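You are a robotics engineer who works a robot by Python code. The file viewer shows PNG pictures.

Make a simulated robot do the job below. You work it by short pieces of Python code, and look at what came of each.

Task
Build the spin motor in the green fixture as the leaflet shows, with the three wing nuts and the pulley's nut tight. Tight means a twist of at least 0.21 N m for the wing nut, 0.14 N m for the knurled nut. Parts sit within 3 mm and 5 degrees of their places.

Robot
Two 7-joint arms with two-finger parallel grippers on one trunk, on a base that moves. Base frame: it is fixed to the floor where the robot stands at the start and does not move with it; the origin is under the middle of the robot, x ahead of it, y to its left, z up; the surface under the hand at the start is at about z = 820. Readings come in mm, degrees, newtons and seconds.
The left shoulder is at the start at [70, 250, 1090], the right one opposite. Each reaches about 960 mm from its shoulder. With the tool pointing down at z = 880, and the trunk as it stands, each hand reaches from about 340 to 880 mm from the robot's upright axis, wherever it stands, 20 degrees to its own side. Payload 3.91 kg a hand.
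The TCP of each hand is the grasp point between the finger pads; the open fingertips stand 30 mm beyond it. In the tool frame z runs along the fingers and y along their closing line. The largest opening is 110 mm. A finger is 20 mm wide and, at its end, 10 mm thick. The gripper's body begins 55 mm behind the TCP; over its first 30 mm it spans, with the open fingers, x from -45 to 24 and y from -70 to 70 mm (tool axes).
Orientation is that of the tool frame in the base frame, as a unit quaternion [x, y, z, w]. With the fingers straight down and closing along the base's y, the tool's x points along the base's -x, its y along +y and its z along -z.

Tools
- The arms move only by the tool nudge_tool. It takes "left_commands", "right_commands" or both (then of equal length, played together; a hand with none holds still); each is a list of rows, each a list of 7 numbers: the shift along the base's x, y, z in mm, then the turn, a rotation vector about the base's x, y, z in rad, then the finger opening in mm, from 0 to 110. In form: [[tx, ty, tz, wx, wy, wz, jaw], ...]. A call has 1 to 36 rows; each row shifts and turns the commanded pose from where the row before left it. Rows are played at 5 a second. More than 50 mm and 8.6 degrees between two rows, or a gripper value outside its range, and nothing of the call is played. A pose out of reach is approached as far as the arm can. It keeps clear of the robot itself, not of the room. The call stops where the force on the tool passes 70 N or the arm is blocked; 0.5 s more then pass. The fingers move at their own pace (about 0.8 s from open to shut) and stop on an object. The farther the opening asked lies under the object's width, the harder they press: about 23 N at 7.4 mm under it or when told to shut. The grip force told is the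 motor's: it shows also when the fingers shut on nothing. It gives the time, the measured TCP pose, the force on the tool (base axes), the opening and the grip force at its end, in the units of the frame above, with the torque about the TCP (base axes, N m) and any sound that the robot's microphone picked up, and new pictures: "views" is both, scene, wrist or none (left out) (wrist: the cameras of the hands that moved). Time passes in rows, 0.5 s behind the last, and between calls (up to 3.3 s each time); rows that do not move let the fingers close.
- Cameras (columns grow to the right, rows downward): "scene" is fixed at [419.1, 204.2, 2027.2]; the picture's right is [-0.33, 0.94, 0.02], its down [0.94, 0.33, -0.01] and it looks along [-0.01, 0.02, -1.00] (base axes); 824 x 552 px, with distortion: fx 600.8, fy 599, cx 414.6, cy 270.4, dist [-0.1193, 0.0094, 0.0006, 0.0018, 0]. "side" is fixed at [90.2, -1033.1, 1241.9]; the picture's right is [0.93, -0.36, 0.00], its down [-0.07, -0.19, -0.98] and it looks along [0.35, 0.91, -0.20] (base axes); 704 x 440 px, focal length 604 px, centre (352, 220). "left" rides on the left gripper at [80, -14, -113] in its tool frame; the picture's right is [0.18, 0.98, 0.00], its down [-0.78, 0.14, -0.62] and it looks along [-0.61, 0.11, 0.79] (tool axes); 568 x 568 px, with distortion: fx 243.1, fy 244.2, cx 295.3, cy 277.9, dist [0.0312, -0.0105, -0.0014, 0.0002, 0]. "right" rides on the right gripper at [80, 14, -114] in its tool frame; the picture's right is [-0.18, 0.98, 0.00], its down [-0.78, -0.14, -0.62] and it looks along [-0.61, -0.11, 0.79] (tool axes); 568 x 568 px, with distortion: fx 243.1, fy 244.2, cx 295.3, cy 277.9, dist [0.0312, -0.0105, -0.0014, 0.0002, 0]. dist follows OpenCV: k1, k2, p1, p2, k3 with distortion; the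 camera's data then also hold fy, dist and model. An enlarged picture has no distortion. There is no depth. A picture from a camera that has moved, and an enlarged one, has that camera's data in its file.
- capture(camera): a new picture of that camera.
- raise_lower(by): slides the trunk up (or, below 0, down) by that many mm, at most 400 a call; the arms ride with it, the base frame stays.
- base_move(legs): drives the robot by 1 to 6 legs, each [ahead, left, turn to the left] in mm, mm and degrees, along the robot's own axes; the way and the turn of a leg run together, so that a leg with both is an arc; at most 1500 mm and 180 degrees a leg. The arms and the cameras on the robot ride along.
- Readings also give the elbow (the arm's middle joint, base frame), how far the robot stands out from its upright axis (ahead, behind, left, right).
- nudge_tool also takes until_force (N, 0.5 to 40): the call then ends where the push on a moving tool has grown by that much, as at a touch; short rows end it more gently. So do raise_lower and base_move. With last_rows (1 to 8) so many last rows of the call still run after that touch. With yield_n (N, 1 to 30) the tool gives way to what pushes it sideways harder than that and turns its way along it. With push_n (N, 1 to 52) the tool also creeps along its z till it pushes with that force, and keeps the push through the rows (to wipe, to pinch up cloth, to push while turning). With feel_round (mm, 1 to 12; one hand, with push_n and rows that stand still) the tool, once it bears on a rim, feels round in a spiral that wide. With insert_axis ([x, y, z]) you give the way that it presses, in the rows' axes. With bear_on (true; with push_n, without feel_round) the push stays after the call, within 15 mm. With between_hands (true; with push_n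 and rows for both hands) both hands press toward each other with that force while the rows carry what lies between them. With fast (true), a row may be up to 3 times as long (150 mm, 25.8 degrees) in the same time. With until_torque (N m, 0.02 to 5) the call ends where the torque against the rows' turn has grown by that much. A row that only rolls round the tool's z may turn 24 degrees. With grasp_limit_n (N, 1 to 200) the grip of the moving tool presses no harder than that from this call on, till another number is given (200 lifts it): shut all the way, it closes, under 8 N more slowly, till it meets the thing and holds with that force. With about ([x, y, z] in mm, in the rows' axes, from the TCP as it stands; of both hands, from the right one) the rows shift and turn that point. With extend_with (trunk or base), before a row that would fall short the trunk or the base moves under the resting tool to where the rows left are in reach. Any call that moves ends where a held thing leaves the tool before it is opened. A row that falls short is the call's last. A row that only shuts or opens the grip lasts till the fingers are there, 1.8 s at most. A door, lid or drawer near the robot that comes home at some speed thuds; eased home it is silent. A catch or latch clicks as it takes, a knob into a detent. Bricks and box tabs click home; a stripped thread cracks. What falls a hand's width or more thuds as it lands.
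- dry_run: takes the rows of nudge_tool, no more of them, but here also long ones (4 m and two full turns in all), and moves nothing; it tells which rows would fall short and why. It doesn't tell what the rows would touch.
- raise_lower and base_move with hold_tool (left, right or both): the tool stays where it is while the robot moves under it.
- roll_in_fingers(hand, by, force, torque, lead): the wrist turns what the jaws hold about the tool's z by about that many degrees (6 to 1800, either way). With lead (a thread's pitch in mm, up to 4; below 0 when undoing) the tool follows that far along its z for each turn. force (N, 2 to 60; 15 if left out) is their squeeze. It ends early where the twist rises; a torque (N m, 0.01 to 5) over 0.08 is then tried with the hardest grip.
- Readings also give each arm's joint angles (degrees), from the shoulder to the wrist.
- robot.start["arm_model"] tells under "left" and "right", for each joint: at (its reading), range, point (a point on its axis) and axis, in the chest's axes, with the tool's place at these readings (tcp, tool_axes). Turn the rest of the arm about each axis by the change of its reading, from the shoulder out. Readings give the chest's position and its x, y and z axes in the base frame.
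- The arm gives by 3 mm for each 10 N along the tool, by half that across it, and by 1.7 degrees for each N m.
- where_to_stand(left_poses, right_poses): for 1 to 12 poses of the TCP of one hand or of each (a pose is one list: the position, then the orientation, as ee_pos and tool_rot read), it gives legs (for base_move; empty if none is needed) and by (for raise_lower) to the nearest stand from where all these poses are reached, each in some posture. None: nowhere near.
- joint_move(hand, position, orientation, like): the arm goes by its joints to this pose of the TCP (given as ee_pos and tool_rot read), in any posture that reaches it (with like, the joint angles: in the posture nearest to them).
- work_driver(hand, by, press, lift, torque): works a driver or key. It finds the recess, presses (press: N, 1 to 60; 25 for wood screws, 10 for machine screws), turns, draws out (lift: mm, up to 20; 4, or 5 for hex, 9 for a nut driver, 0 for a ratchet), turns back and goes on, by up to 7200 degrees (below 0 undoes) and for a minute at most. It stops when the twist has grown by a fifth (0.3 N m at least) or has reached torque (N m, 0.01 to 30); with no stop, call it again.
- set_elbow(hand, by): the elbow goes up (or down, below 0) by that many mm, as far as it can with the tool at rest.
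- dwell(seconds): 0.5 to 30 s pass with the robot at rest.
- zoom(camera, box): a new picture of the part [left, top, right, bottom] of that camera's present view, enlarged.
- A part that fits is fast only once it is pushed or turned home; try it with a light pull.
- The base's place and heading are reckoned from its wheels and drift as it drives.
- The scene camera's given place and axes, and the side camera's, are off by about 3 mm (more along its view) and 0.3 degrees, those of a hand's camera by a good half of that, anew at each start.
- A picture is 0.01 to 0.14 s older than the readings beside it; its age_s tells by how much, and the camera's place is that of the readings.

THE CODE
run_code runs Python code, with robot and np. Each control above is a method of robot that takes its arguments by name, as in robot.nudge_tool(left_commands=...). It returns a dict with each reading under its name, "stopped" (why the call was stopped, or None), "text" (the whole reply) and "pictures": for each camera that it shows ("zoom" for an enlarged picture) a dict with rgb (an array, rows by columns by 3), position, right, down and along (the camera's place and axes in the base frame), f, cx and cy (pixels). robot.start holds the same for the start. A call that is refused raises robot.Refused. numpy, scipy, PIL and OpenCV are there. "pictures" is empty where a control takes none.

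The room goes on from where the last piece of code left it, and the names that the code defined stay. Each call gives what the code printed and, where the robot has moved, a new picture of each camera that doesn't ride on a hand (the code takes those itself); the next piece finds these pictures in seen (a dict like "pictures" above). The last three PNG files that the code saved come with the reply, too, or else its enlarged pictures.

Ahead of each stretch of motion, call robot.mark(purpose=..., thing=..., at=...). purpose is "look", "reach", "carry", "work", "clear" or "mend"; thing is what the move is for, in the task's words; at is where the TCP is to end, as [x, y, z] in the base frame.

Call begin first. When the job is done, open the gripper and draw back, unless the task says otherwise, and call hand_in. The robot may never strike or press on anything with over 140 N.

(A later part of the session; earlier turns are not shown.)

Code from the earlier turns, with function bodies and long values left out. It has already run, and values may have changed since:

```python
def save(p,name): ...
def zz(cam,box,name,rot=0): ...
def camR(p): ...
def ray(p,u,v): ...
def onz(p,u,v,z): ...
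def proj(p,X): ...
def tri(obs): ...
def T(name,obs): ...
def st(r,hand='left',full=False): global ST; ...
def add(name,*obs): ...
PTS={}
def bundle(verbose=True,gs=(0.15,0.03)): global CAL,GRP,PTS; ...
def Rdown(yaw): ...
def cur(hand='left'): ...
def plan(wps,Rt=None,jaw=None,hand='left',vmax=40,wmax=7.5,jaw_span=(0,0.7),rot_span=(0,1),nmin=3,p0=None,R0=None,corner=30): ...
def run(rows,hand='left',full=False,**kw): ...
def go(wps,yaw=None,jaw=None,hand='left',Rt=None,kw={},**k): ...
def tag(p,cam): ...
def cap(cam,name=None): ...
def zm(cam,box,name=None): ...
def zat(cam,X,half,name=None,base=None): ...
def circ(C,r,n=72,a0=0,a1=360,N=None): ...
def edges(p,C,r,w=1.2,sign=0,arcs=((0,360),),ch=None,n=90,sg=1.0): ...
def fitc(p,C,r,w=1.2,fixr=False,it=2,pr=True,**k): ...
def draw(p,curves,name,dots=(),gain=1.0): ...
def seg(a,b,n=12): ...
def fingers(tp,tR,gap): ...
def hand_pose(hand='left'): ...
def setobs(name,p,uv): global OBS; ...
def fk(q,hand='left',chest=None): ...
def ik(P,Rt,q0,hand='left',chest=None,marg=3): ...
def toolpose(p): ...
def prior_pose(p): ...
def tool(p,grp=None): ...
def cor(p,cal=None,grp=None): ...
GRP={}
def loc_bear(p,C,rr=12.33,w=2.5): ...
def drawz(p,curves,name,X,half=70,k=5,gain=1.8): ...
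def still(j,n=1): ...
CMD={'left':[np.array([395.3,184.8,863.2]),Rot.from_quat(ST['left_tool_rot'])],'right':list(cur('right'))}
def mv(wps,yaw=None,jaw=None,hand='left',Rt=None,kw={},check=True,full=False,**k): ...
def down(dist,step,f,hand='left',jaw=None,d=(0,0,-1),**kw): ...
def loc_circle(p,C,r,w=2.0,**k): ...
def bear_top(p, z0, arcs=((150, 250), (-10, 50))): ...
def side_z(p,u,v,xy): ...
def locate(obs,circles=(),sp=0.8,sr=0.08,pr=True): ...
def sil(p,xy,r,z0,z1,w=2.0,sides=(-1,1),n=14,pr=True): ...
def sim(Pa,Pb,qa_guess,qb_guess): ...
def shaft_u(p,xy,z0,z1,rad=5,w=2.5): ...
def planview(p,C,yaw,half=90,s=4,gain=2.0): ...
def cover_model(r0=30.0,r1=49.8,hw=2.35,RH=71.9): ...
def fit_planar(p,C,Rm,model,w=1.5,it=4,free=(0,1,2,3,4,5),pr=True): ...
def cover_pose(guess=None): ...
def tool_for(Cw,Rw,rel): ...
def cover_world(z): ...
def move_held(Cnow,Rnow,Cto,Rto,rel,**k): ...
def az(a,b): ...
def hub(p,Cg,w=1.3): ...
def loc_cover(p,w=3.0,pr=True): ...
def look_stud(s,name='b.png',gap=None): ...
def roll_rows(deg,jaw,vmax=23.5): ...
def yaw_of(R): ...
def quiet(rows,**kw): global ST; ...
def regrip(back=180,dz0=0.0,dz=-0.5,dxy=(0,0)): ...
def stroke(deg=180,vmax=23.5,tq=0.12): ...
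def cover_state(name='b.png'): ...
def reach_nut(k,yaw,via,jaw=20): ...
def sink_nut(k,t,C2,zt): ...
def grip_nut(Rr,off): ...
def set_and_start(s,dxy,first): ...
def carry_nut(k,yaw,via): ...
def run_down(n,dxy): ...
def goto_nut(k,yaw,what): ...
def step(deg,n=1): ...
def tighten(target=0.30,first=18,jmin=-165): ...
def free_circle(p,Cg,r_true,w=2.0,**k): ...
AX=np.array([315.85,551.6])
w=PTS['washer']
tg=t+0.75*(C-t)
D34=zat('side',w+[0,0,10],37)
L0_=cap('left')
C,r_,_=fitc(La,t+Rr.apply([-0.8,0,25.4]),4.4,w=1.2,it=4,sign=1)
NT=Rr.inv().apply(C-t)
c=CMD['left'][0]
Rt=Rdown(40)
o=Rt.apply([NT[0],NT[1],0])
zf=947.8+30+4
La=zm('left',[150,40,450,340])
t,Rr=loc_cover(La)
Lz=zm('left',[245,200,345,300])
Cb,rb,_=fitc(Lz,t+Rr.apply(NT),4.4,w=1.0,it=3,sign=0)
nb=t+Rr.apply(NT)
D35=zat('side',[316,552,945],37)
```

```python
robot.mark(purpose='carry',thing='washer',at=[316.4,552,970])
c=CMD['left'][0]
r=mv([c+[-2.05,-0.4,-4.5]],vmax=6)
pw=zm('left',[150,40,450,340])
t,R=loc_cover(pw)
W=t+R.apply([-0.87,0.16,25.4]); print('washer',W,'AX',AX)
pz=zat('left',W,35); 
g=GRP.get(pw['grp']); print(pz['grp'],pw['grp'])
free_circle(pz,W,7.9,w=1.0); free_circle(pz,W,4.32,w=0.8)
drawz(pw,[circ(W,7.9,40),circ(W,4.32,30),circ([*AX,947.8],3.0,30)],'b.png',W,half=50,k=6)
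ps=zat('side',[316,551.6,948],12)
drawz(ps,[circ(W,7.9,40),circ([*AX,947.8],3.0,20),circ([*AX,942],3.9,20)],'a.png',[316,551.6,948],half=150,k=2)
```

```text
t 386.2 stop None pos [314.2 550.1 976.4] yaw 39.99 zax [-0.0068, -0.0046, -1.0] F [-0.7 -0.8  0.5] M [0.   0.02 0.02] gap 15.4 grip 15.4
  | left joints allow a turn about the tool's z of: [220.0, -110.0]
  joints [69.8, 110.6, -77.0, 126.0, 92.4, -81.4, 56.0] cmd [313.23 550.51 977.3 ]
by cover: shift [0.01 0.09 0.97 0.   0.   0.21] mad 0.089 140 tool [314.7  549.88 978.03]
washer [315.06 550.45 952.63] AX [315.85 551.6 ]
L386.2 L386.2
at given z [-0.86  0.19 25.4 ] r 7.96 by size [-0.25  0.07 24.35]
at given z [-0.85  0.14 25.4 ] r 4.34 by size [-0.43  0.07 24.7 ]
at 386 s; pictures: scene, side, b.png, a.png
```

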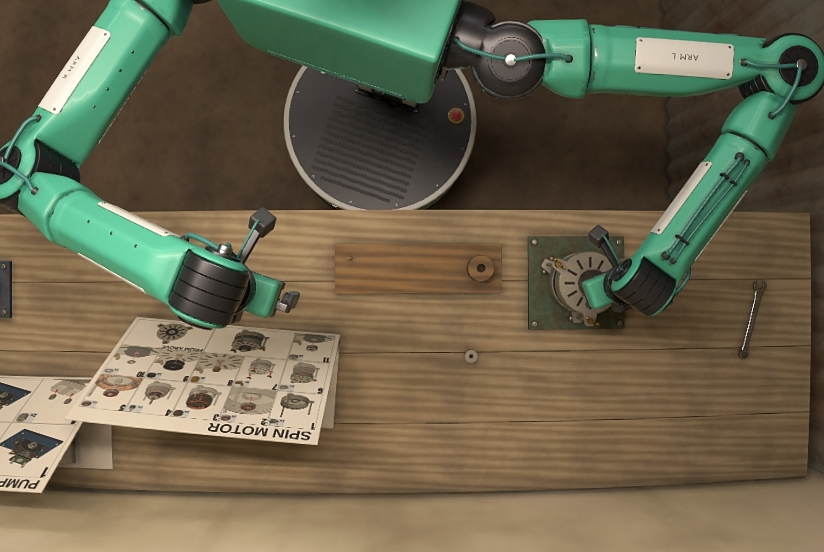

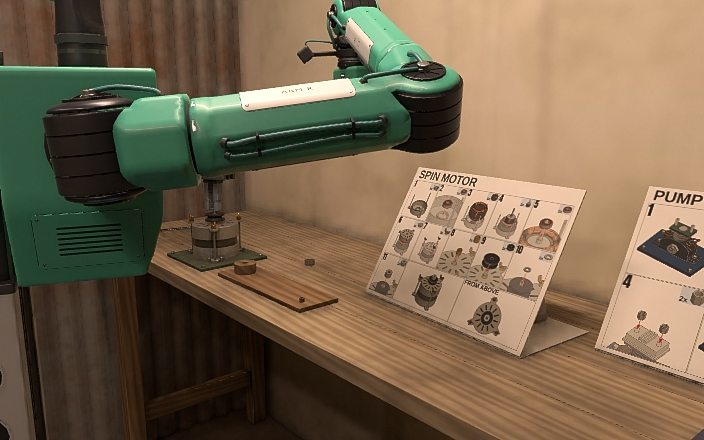

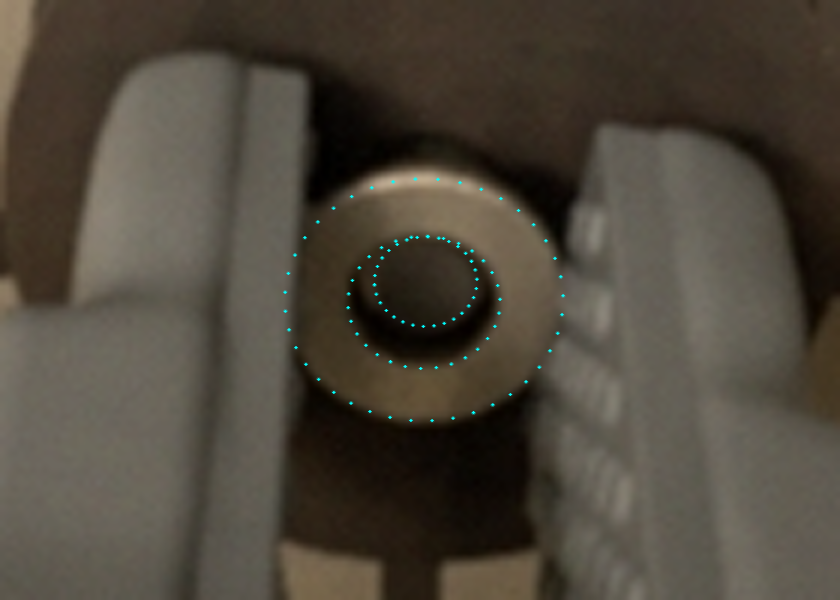

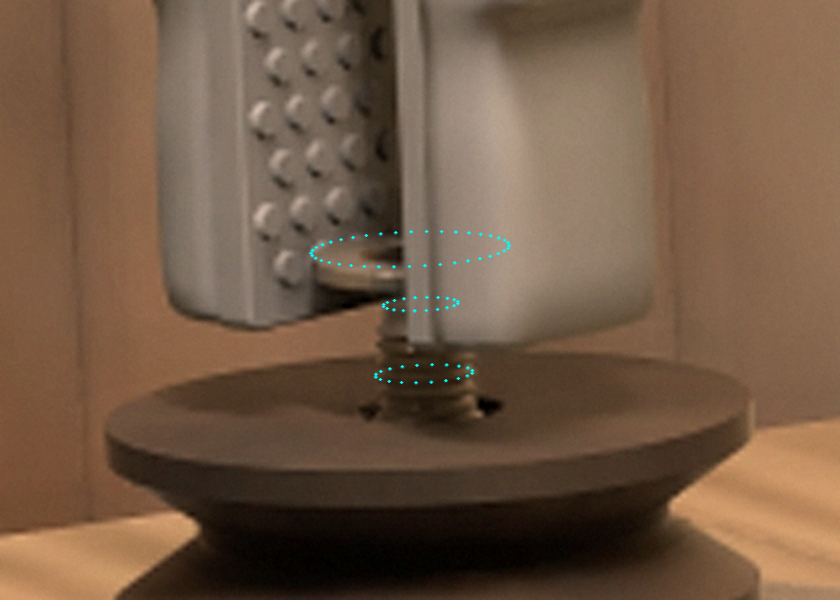

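```python
c=CMD['left'][0]
r=mv([c+[0.45,0.7,-1.5]],vmax=6)
def chk():
    pw=zm('left',[150,40,450,340])
    t,R=loc_cover(pw)
    W=t+R.apply([-0.87,0.16,25.4]); print('washer',W,'AX',AX)
    drawz(pw,[circ(W,7.9,40),circ(W,4.32,30),circ([*AX,947.8],3.0,30)],'b.png',W,half=50,k=6)
    ps=zat('side',[316,551.6,948],12)
    drawz(ps,[circ(W,7.9,40),circ([*AX,947.8],3.0,20),circ([*AX,942],3.9,20)],'a.png',[316,551.6,948],half=150,k=2)
chk()
```

```text
t 387.1 stop None pos [316.4 551.3 976. ] yaw 39.99 zax [-0.0068, -0.0046, -1.0] F [ 1.4  0.1 -0.3] M [-0.01  0.    0.  ] gap 15.4 grip 16.0
  | left joints allow a turn about the tool's z of: [220.0, -110.0]
  joints [69.7, 110.4, -77.1, 125.8, 92.2, -81.1, 56.0] cmd [313.68 551.21 975.8 ]
by cover: shift [-0.29 -0.4   0.26  0.    0.    0.27] mad 0.086 141 tool [315.96 550.4  976.34]
washer [316.3  550.95 950.93] AX [315.85 551.6 ]
at 387 s; pictures: scene, side, b.png, a.png
```

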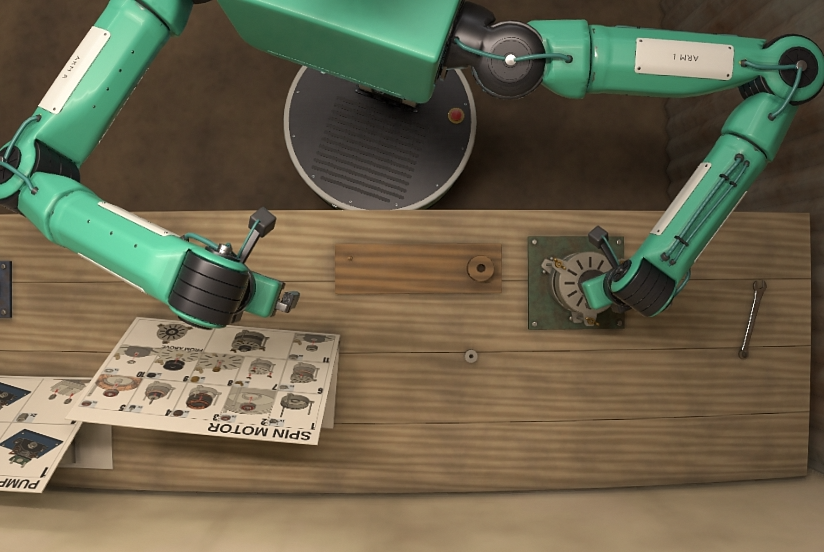

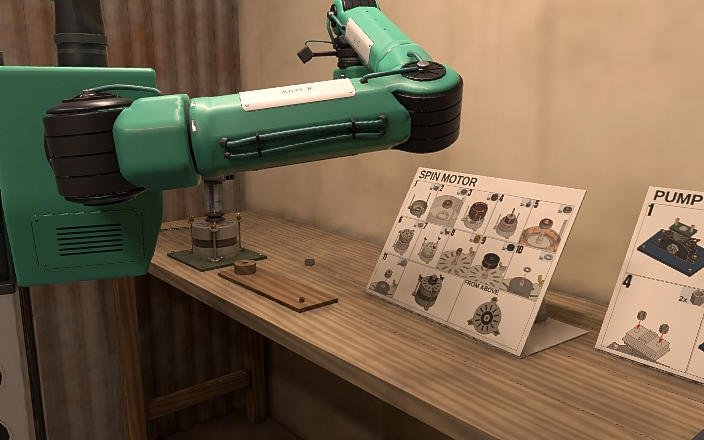

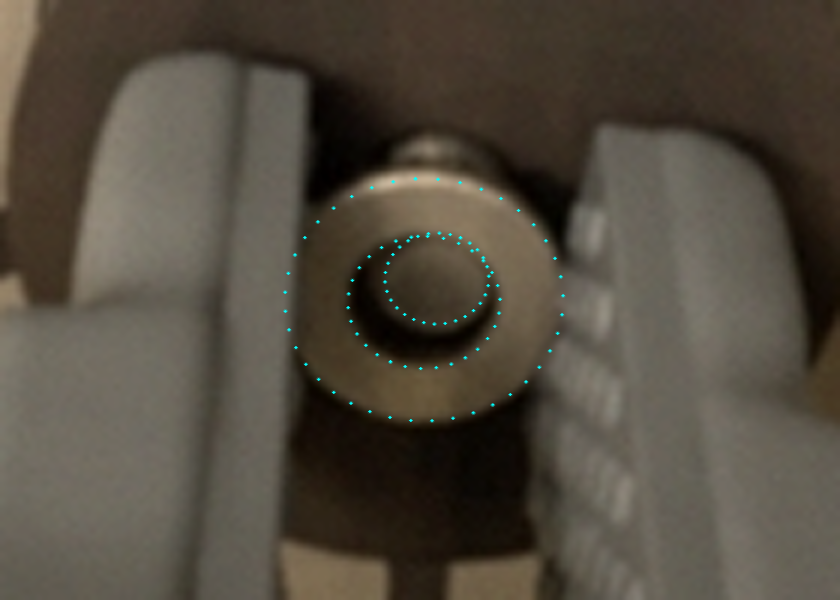

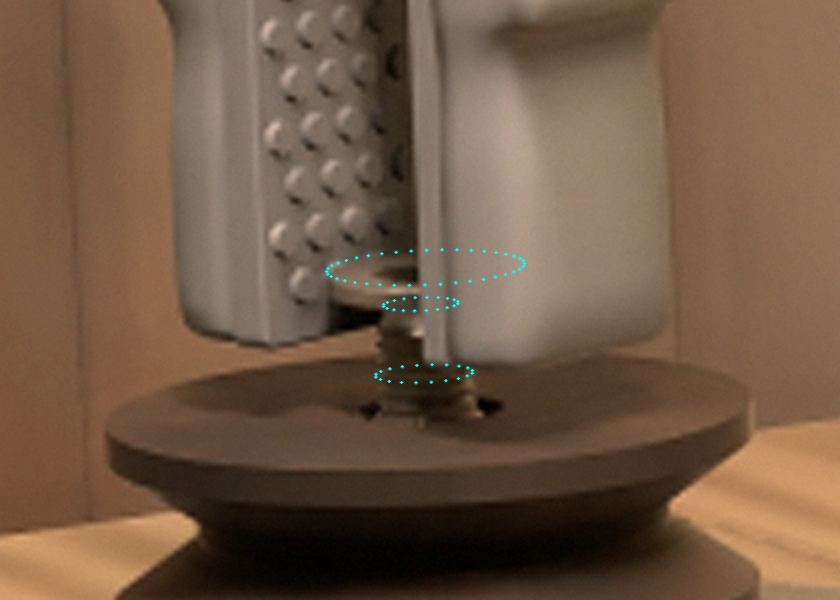

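```python
rows=[[-0.3,0.25,-0.5,0,0,0,9.]]+[[0,0,-1.05,0,0,0,9.]]*5
r=run(rows,until_force=3)
if r['stopped'] is None: CMD['left'][0]=CMD['left'][0]+np.sum(np.array(rows)[:,:3],0)
print(r['stopped'])
chk()
```

```text
t 388.5 stop None pos [315.1 550.5 969.9] yaw 39.99 zax [-0.0068, -0.0046, -1.0] F [-0.2  1.1  0.5] M [0.02 0.   0.02] gap 15.4 grip 15.7
  | left joints allow a turn about the tool's z of: [220.0, -110.0]
None
by cover: shift [-0.58  0.01  0.05  0.    0.    0.24] mad 0.065 141 tool [315.5  550.91 970.49]
washer [315.85 551.46 945.08] AX [315.85 551.6 ]
at 389 s; pictures: scene, side, b.png, a.png
```

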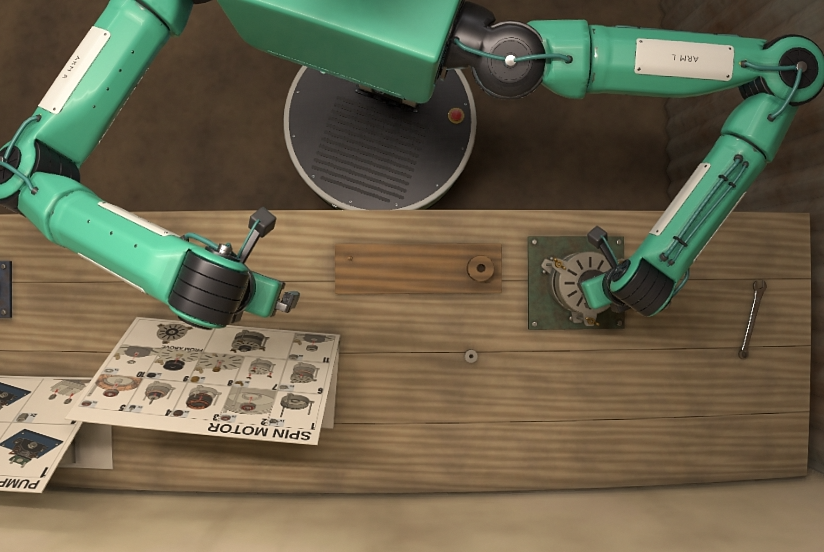

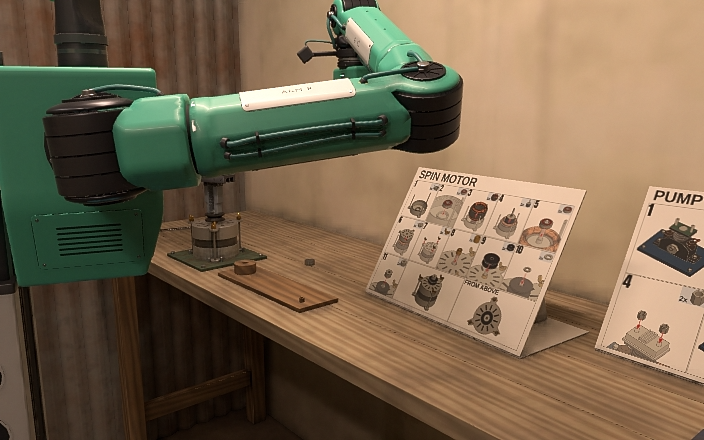

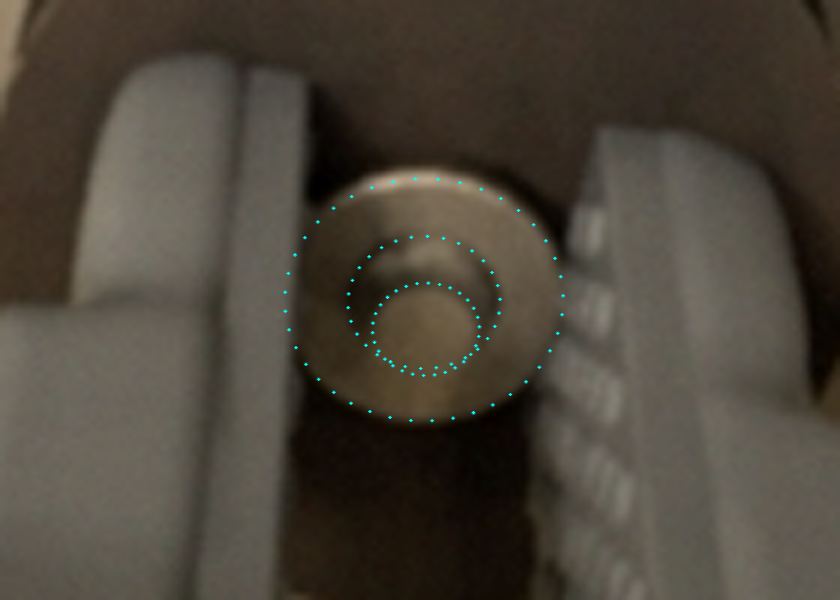

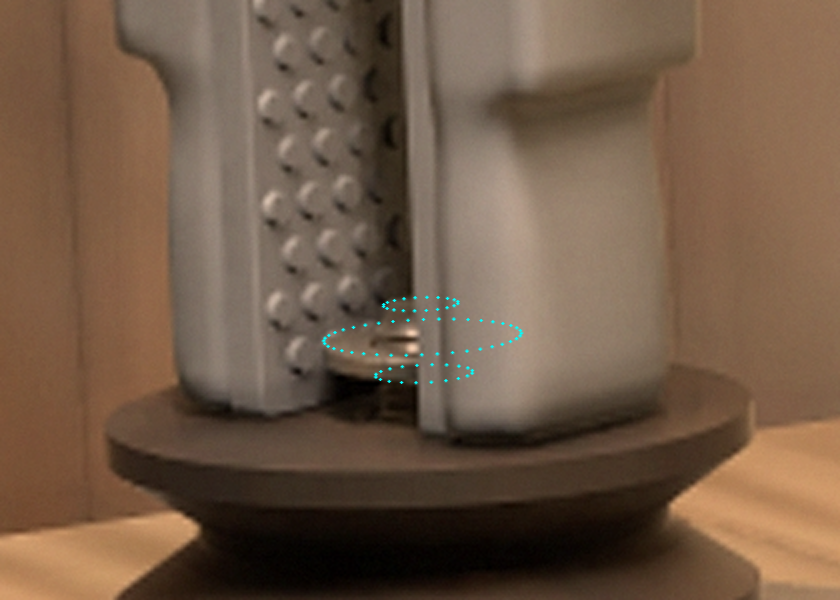

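```python
print(PTS['kn'])
p1=zat('side',[526.2,395.7,826],9,'a.png')
p2=zat('scene',[526.2,395.7,831.6],14,'b.png')
p3=zm('side',[365,245,465,315],'c.png')
```

```text
[526.22 395.74 831.67]
at 389 s; pictures: a.png, b.png, c.png
```

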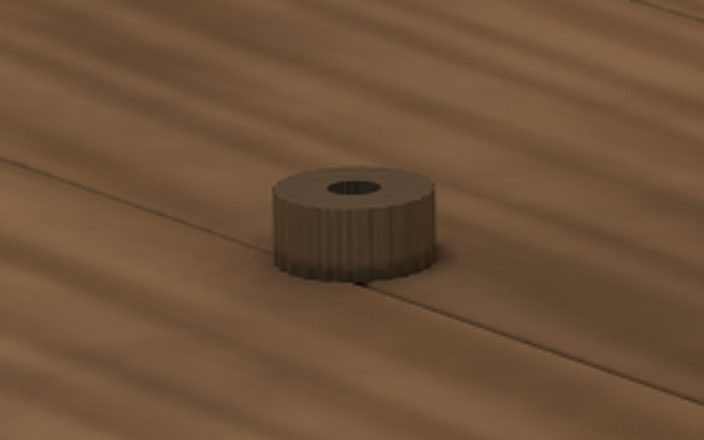

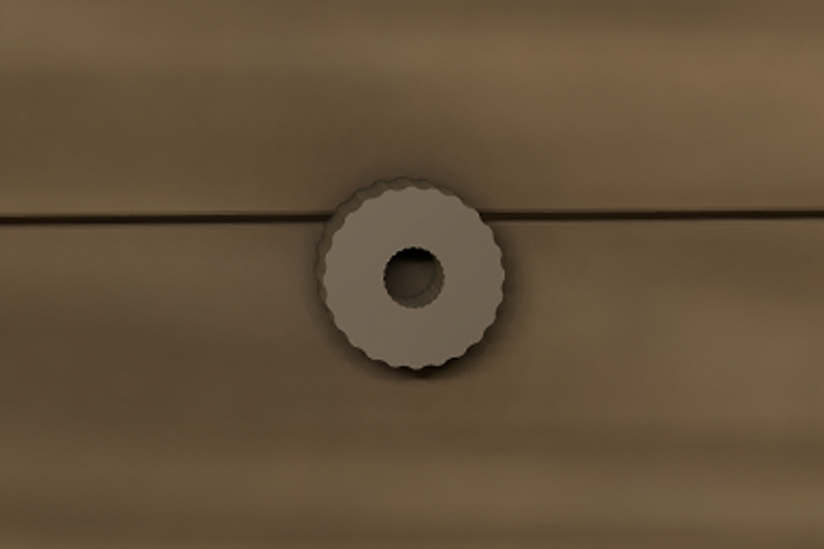

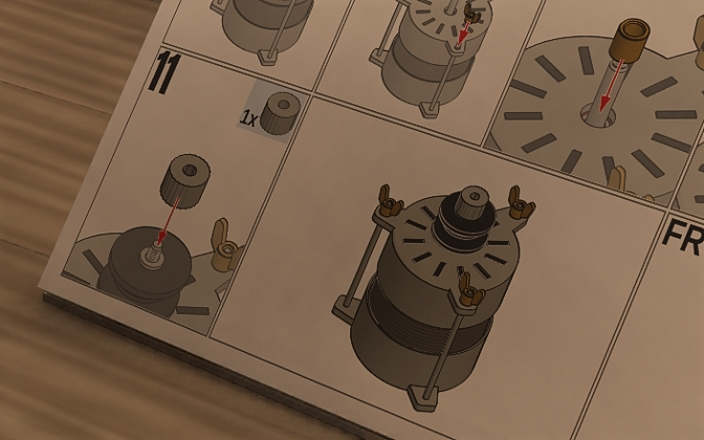

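```python
robot.mark(purpose='clear',thing='washer',at=[315.5,551,998])
c=CMD['left'][0].copy()
rows=still(22,2)+[[0,0,4,0,0,0,24.],[0,0,10,0,0,0,28.],[0,0,12,0,0,0,32.]]
r=run(rows); CMD['left'][0]=c+[0,0,26]
ps=zat('side',[316,551.6,942],12,'a.png')
pw=zm('left',[230,130,370,270],'b.png')
```

```text
t 390.1 stop None pos [312.8 550.3 996. ] yaw 39.99 zax [-0.0012, -0.0026, -1.0] F [-0.8 -0.7  0. ] M [ 0.02 -0.04  0.01] gap 32.2 grip 0.0
  | left joints allow a turn about the tool's z of: [220.0, -110.0]
at 390 s; pictures: scene, side, a.png, b.png
```

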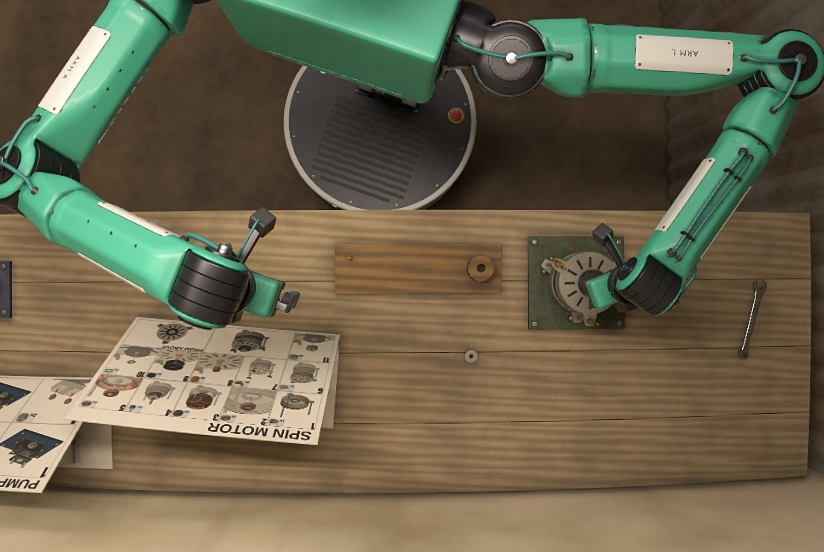

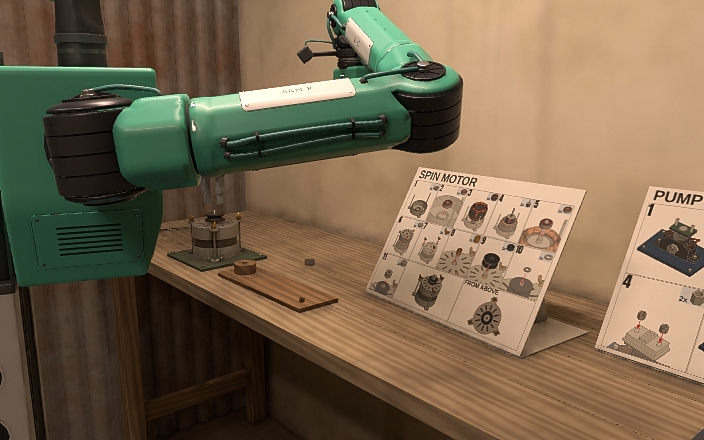

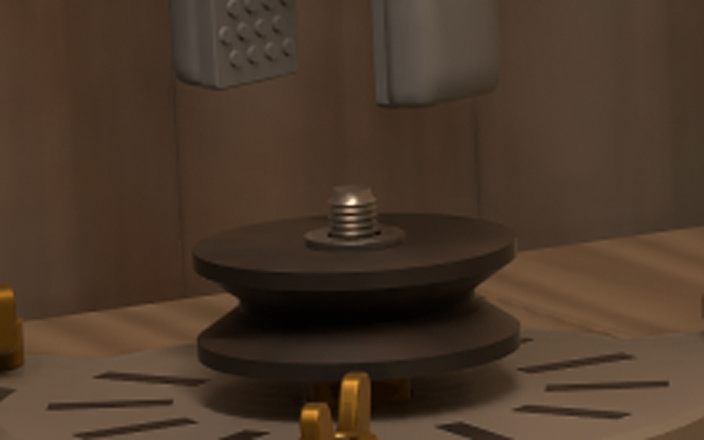

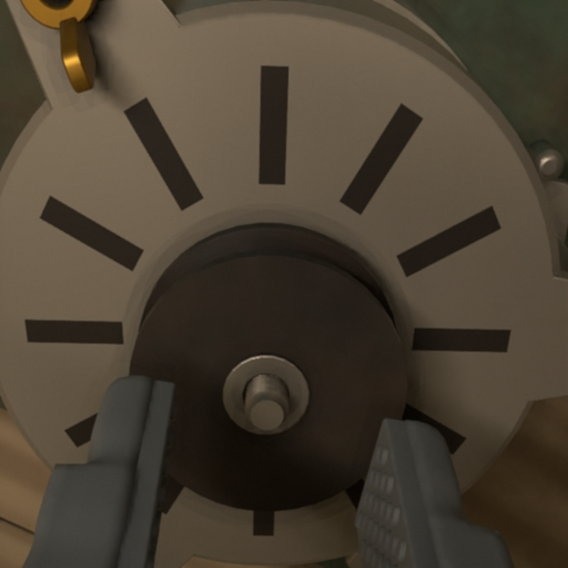

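```python
KN=np.array(PTS['kn'])
robot.mark(purpose='reach',thing='knurled nut',at=[526.2,395.7,853])
r=mv([[420,474,985],[KN[0],KN[1],915],[KN[0],KN[1],880]],yaw=40,jaw=42)
pw=zat('left',KN,50)
C,r_,uv=fitc(pw,KN,13.2,w=2.5,it=3)
C2,r2,uv=fitc(pw,C,4.3,w=1.2,it=3)
t,R=tool(pw); print('tool',t,'nut in tool',R.inv().apply(C-t),R.inv().apply(C2-t))
drawz(pw,[circ(C,r_,40),circ(C2,r2,20)],'b.png',C,half=130,k=2)
```

```text
t 392.6 stop None pos [527.6 394.6 879.6] yaw 40.13 zax [-0.0038, -0.0014, -1.0] F [0.1 0.6 0.5] M [-0.05  0.    0.01] gap 41.2 grip 0.1
  | left joints allow a turn about the tool's z of: [250.0, -90.0]
  joints [66.9, 67.5, -77.4, 107.2, 79.2, -84.1, 79.4] cmd [526.22 395.74 880.  ]
fit [526.02 394.79 831.67] r 12.74 mad 0.16 n 90 uv [278.51 278.68]
fit [526.05 394.78 831.67] r 4.28 mad 0.04 n 90 uv [278.29 278.78]
tool [528.23 394.21 879.3 ] nut in tool [ 1.13  1.84 47.63] [ 1.11  1.82 47.63]
at 393 s; pictures: scene, side, b.png
```

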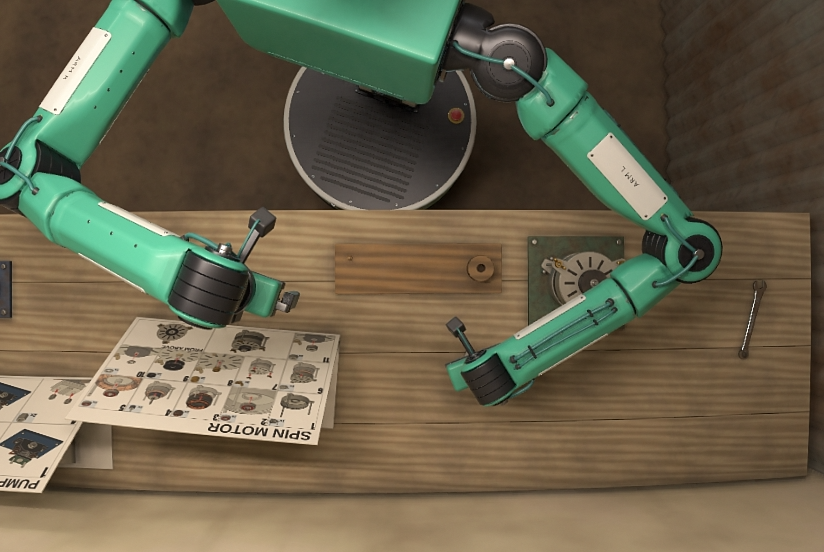

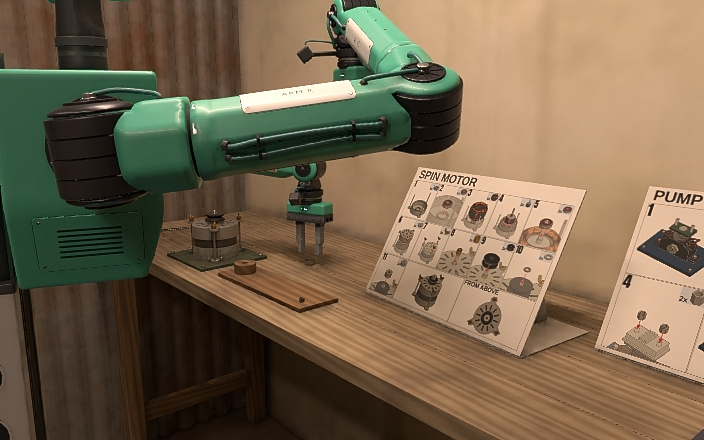

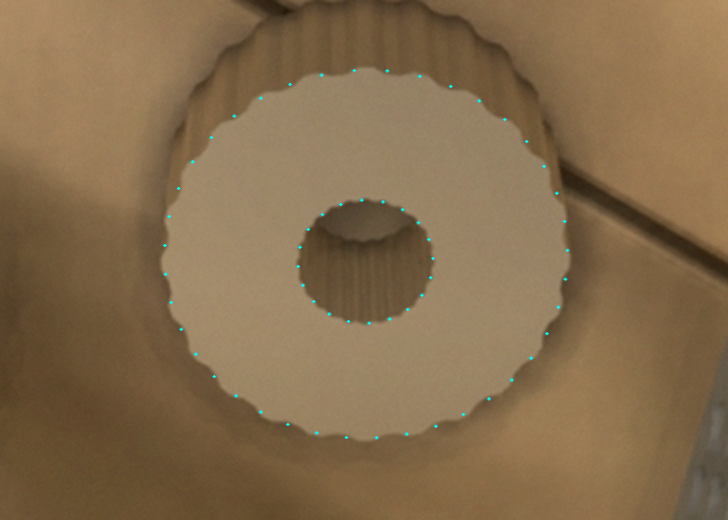

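```python
c=CMD['left'][0].copy()
r=mv([c+[-1.9,0.5,-12],c+[-1.9,0.5,-27]],jaw=38,vmax=12)
def nutin(z=None,name='b.png'):
    t0,R0=cur(); G=np.array([526.04,394.8,831.67]) if z is None else t0+R0.apply([0.6,0,z])
    pw=zat('left',G,50); t,R=tool(pw)
    if z is not None: G=t+R.apply([0,0,z])
    C2,r2,uv=fitc(pw,G,4.28,w=2.0,it=4)
    C,r_,uv=fitc(pw,C2,12.74,w=0.8,it=2,arcs=((yaw_of(R)-35,yaw_of(R)+35),(yaw_of(R)+145,yaw_of(R)+215)))
    print('tool',t,'nut in tool',R.inv().apply(C-t),R.inv().apply(C2-t))
    drawz(pw,[circ(C2,12.74,40),circ(C2,r2,20)],name,C,half=160,k=2)
    return R.inv().apply(C2-t),r2
nutin()
ps=zat('side',[526.2,395.7,830],14,'a.png')
```

```text
t 393.7 stop None pos [525.8 394.5 853.3] yaw 40.13 zax [-0.0056, -0.0021, -1.0] F [0.1 0.  0.6] M [-0.01  0.02  0.  ] gap 38.4 grip 0.1
  | left joints allow a turn about the tool's z of: [250.0, -90.0]
  joints [64.4, 67.0, -78.2, 106.2, 77.4, -81.5, 79.2] cmd [524.32 396.24 853.  ]
fit [526.59 395.24 831.67] r 4.29 mad 0.04 n 90 uv [284.51 287.  ]
fit [526.62 395.2  831.67] r 12.80 mad 0.15 n 34 uv [284.06 286.99]
tool [526.82 394.67 853.45] nut in tool [-0.34  0.51 21.78] [-0.33  0.56 21.78]
at 394 s; pictures: scene, side, b.png, a.png
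```

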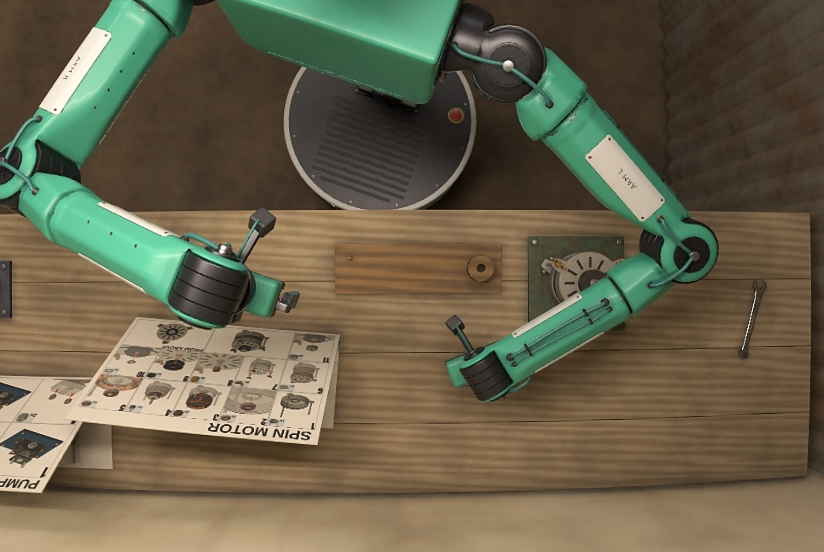

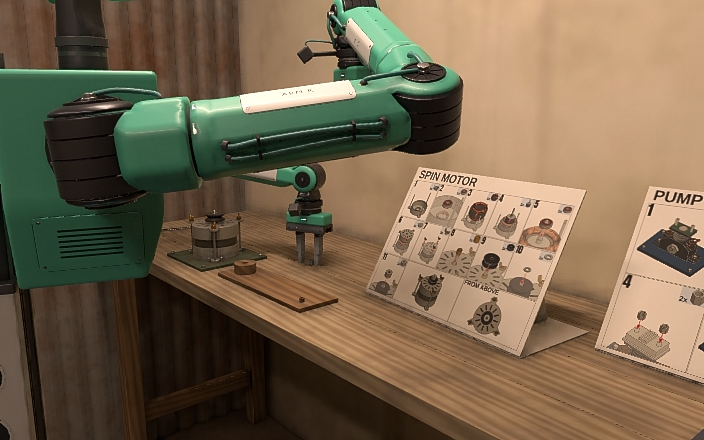

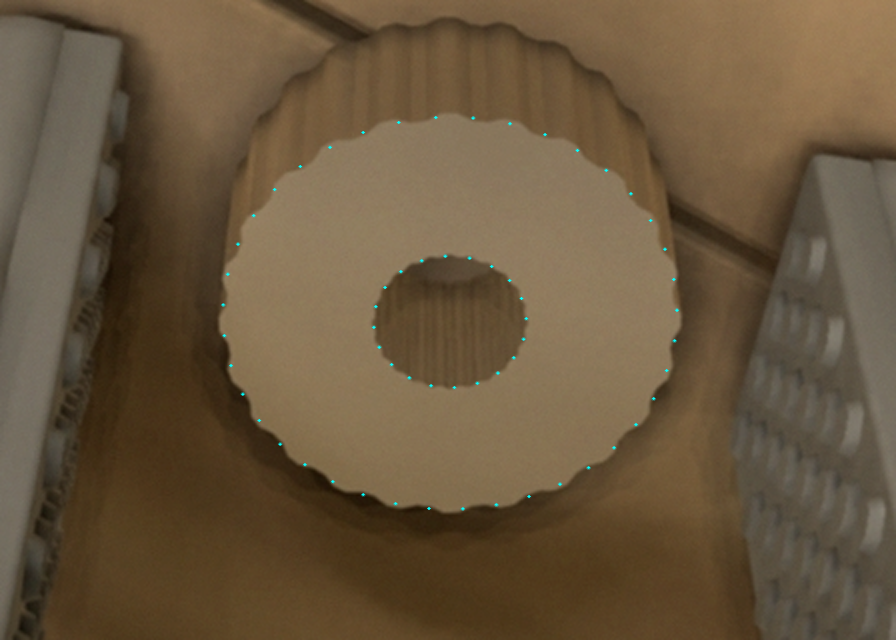

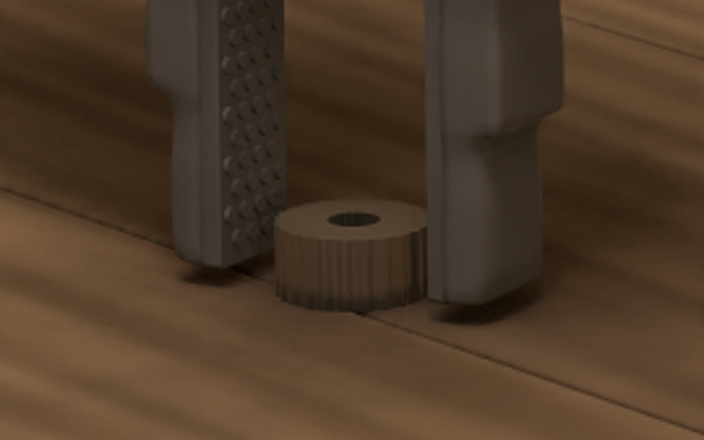

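```python
rows=[[0,0,-1.0,0,0,0,30.],[0,0,0,0,0,0,0.]]
r=run(rows); CMD['left'][0]=CMD['left'][0]+[0,0,-1.0]
print(r['left_finger_gap'],r['left_grip_force'])
if 22<r['left_finger_gap']<28:
    robot.mark(purpose='carry',thing='knurled nut',at=[315.9,551.6,980])
    c=CMD['left'][0].copy()
    r=mv([c+[0,0,50],[440,460,1005],[AX[0]-1.2,AX[1]-0.2,1010],[AX[0]-1.2,AX[1]-0.2,988]],yaw=100,jaw=0,rot_span=(0.1,0.85))
    pw=zm('left',[150,40,450,340],'c.png')
    t,R=loc_cover(pw)
    nt,r2=nutin(20.8)
    print('nut',t+R.apply(nt),'AX',AX)
    ps=zat('side',[316,551.6,950],14,'a.png')
```

```text
t 394.4 stop None pos [526.  394.3 853.3] yaw 40.13 zax [-0.0061, -0.0065, -1.0] F [0.3 0.1 1.8] M [-0.03  0.02  0.04] gap 24.4 grip 23.5
  | left joints allow a turn about the tool's z of: [250.0, -90.0]
24.4 23.5
t 397.7 stop None pos [315.1 550.4 988.5] yaw 100.07 zax [-0.001, -0.0044, -1.0] F [-0.9  0.4  0.2] M [ 0.02 -0.01  0.01] gap 24.4 grip 23.0
  | left joints allow a turn about the tool's z of: [280.0, -50.0]
  joints [71.7, 110.5, -76.6, 126.0, 93.1, -83.1, 116.0] cmd [314.65 551.4  988.  ]
by cover: shift [ 0.76 -0.15 -0.51  0.    0.    0.15] mad 0.089 136 tool [316.99 549.53 988.74]
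fit [316.97 549.2  967.94] r 4.25 mad 0.04 n 90 uv [269.46 275.42]
fit [316.87 549.19 967.94] r 12.72 mad 0.15 n 34 uv [270.29 275.55]
tool [316.99 549.53 988.74] nut in tool [ 0.2   0.13 20.8 ] [ 0.2   0.04 20.8 ]
nut [316.97 549.2  967.94] AX [315.85 551.6 ]
at 398 s; pictures: scene, side, c.png, b.png, a.png
```

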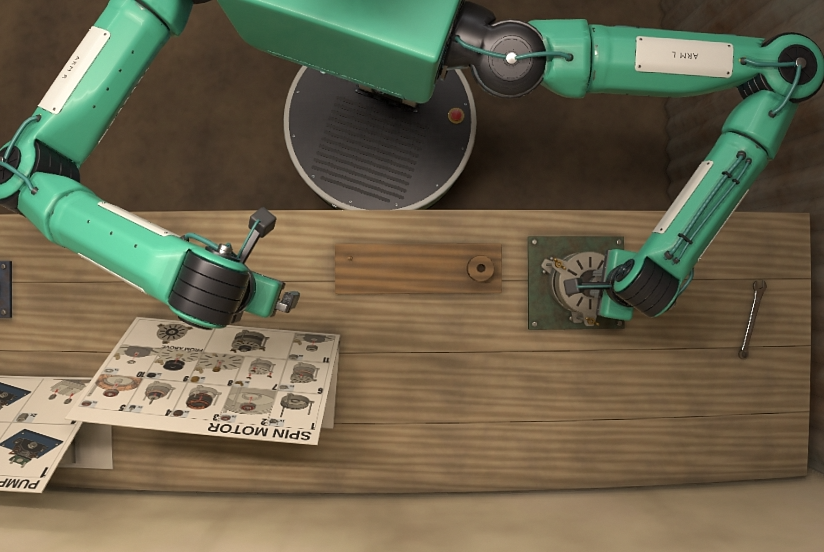

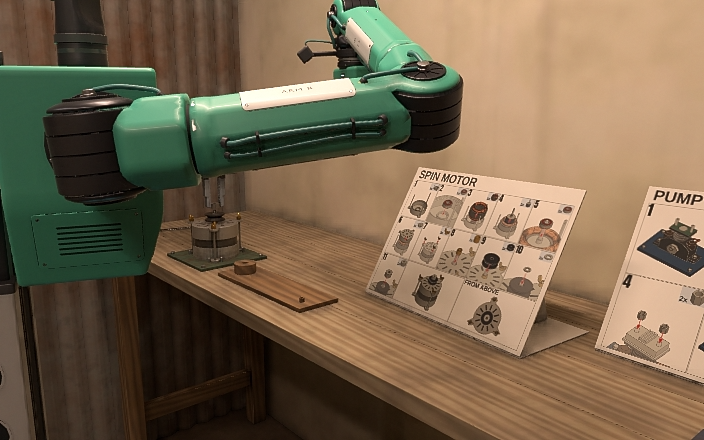

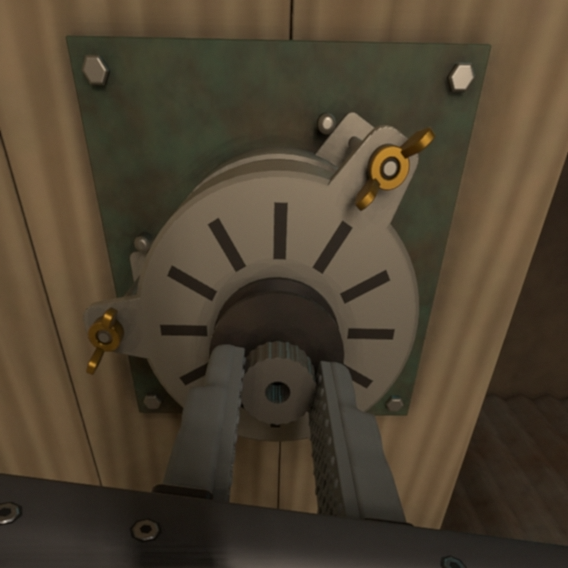

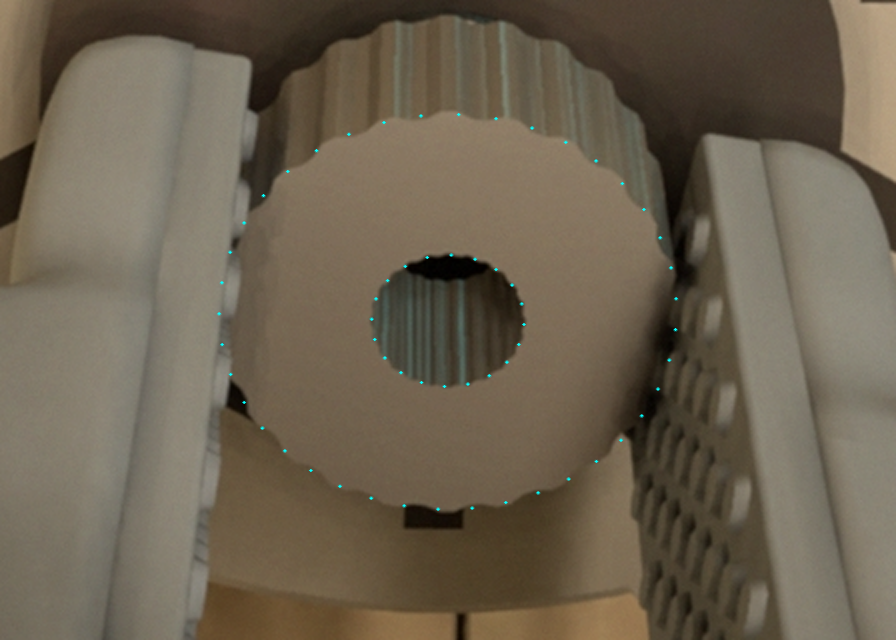

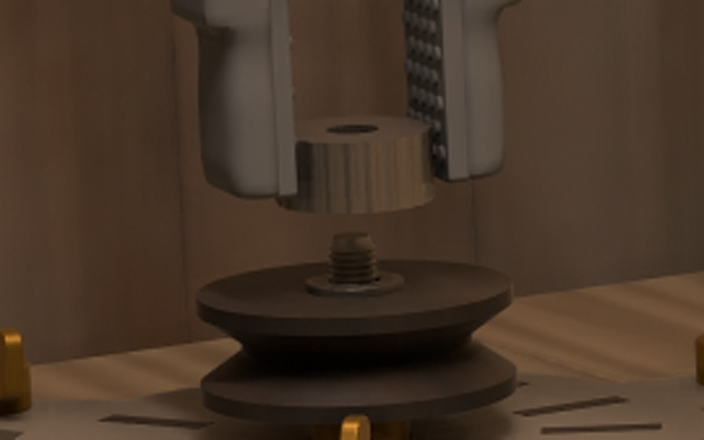

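```python
c=CMD['left'][0].copy()
r=mv([c+[-0.55,1.0,-4.5]],vmax=6)
NIT=np.array([-0.35,0.1,21.8])
def chk2():
    pw=zm('left',[150,40,450,340])
    t,R=loc_cover(pw)
    W=t+R.apply(NIT+[-0.3,0,0.7]); print('nut top',W,'AX',AX,'off',W[:2]-AX)
    ps=zat('side',[316,551.6,950],12)
    sil(ps,AX,13.0,W[2]-11,W[2]-9)
    sil(ps,AX,25.8,936.6,938.8)
    drawz(ps,[circ(W,13,40),circ(W-[0,0,11.5],13,40),circ([*AX,947.8],3.0,20),circ([*AX,939.2],25.8,60)],'a.png',[316,551.6,950],half=150,k=2)
    return W
W=chk2()
```

```text
t 398.5 stop None pos [315.6 551.8 982.5] yaw 100.07 zax [0.0018, -0.0041, -1.0] F [ 0.2 -0.3 -0.4] M [-0.01 -0.01  0.03] gap 24.4 grip 23.0
  | left joints allow a turn about the tool's z of: [280.0, -50.0]
  joints [71.3, 110.6, -77.3, 125.8, 92.6, -82.2, 115.7] cmd [314.1 552.4 983.5]
by cover: shift [ 1.01 -0.26  0.63  0.    0.    0.18] mad 0.084 139 tool [317.28 551.12 983.59]
nut top [317.07 551.64 961.09] AX [315.85 551.6 ] off [1.22 0.04]
sil z 950.0860788054156 952.0860788054156 {-1: np.float64(1.95), 1: np.float64(0.6)} mid 1.28 rt [ 0.99 -0.14]
sil z 936.6 938.8 {-1: np.float64(0.15), 1: np.float64(0.0)} mid 0.07 rt [ 0.99 -0.14]
at 399 s; pictures: scene, side, a.png
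```

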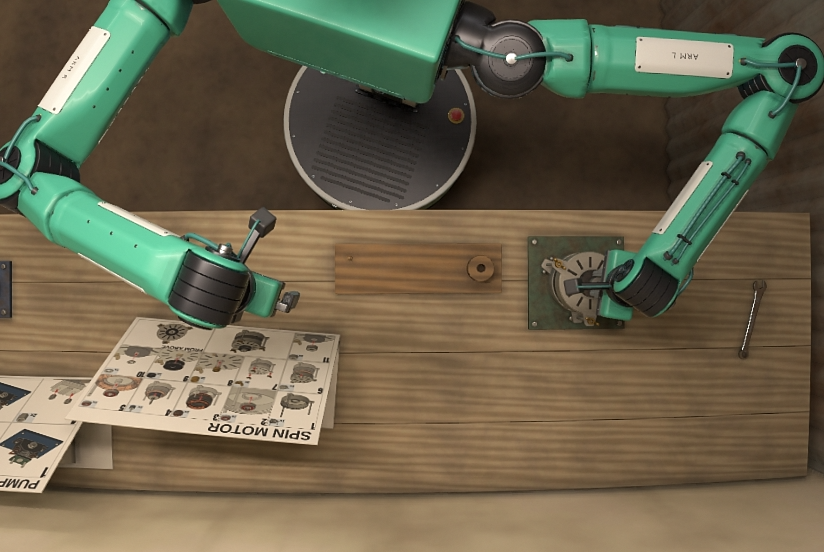

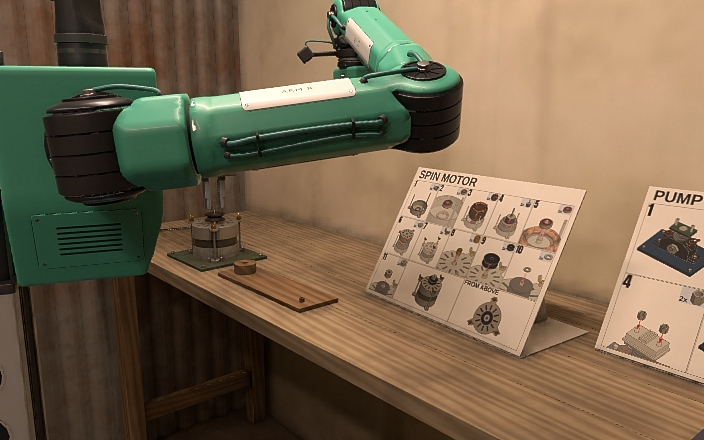

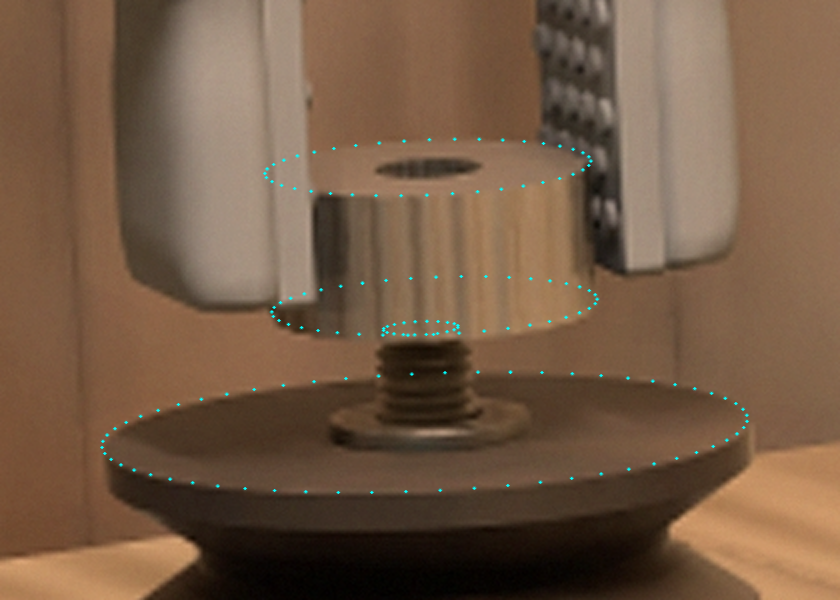

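```python
rows=[[-0.7,0,-0.5,0,0,0,0.]]+[[0,0,-0.8,0,0,0,0.]]*8
r=run(rows,until_force=4)
print(r['stopped'])
p=cur()[0]; CMD['left'][0]=np.array([CMD['left'][0][0]-0.7,CMD['left'][0][1],p[2]])
W=chk2()
```

```text
t 400.0 stop stopped in row 5 (left hand): the force on the tool changed by as much as was asked; the commanded pose now lies on the row's line, as far along as the tool got pos [314.1 550.4 979.3] yaw 100.07 zax [-0.0026, -0.0031, -1.0] F [-0.5  1.1 -0.7] M [-0.02  0.02  0.01] gap 24.4 grip 23.1
  | left joints allow a turn about the tool's z of: [280.0, -50.0]
  | stopped in row 5 (left hand): the force on the tool changed by as much as was asked; the commanded pose now lies on the row's line, as far along as the tool got
stopped in row 5 (left hand): the force on the tool changed by as much as was asked; the commanded pose now lies on the row's line, as far along as the tool got
by cover: shift [1.5  0.19 0.95 0.   0.   0.22] mad 0.085 138 tool [316.37 550.94 980.65]
nut top [316.1  551.46 958.15] AX [315.85 551.6 ] off [ 0.25 -0.14]
sil z 947.1526063871496 949.1526063871496 {-1: np.float64(0.95), 1: np.float64(-0.45)} mid 0.25 rt [ 0.99 -0.14]
sil z 936.6 938.8 {-1: np.float64(0.3), 1: np.float64(0.0)} mid 0.15 rt [ 0.99 -0.14]
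at 400 s; pictures: scene, side, a.png
```

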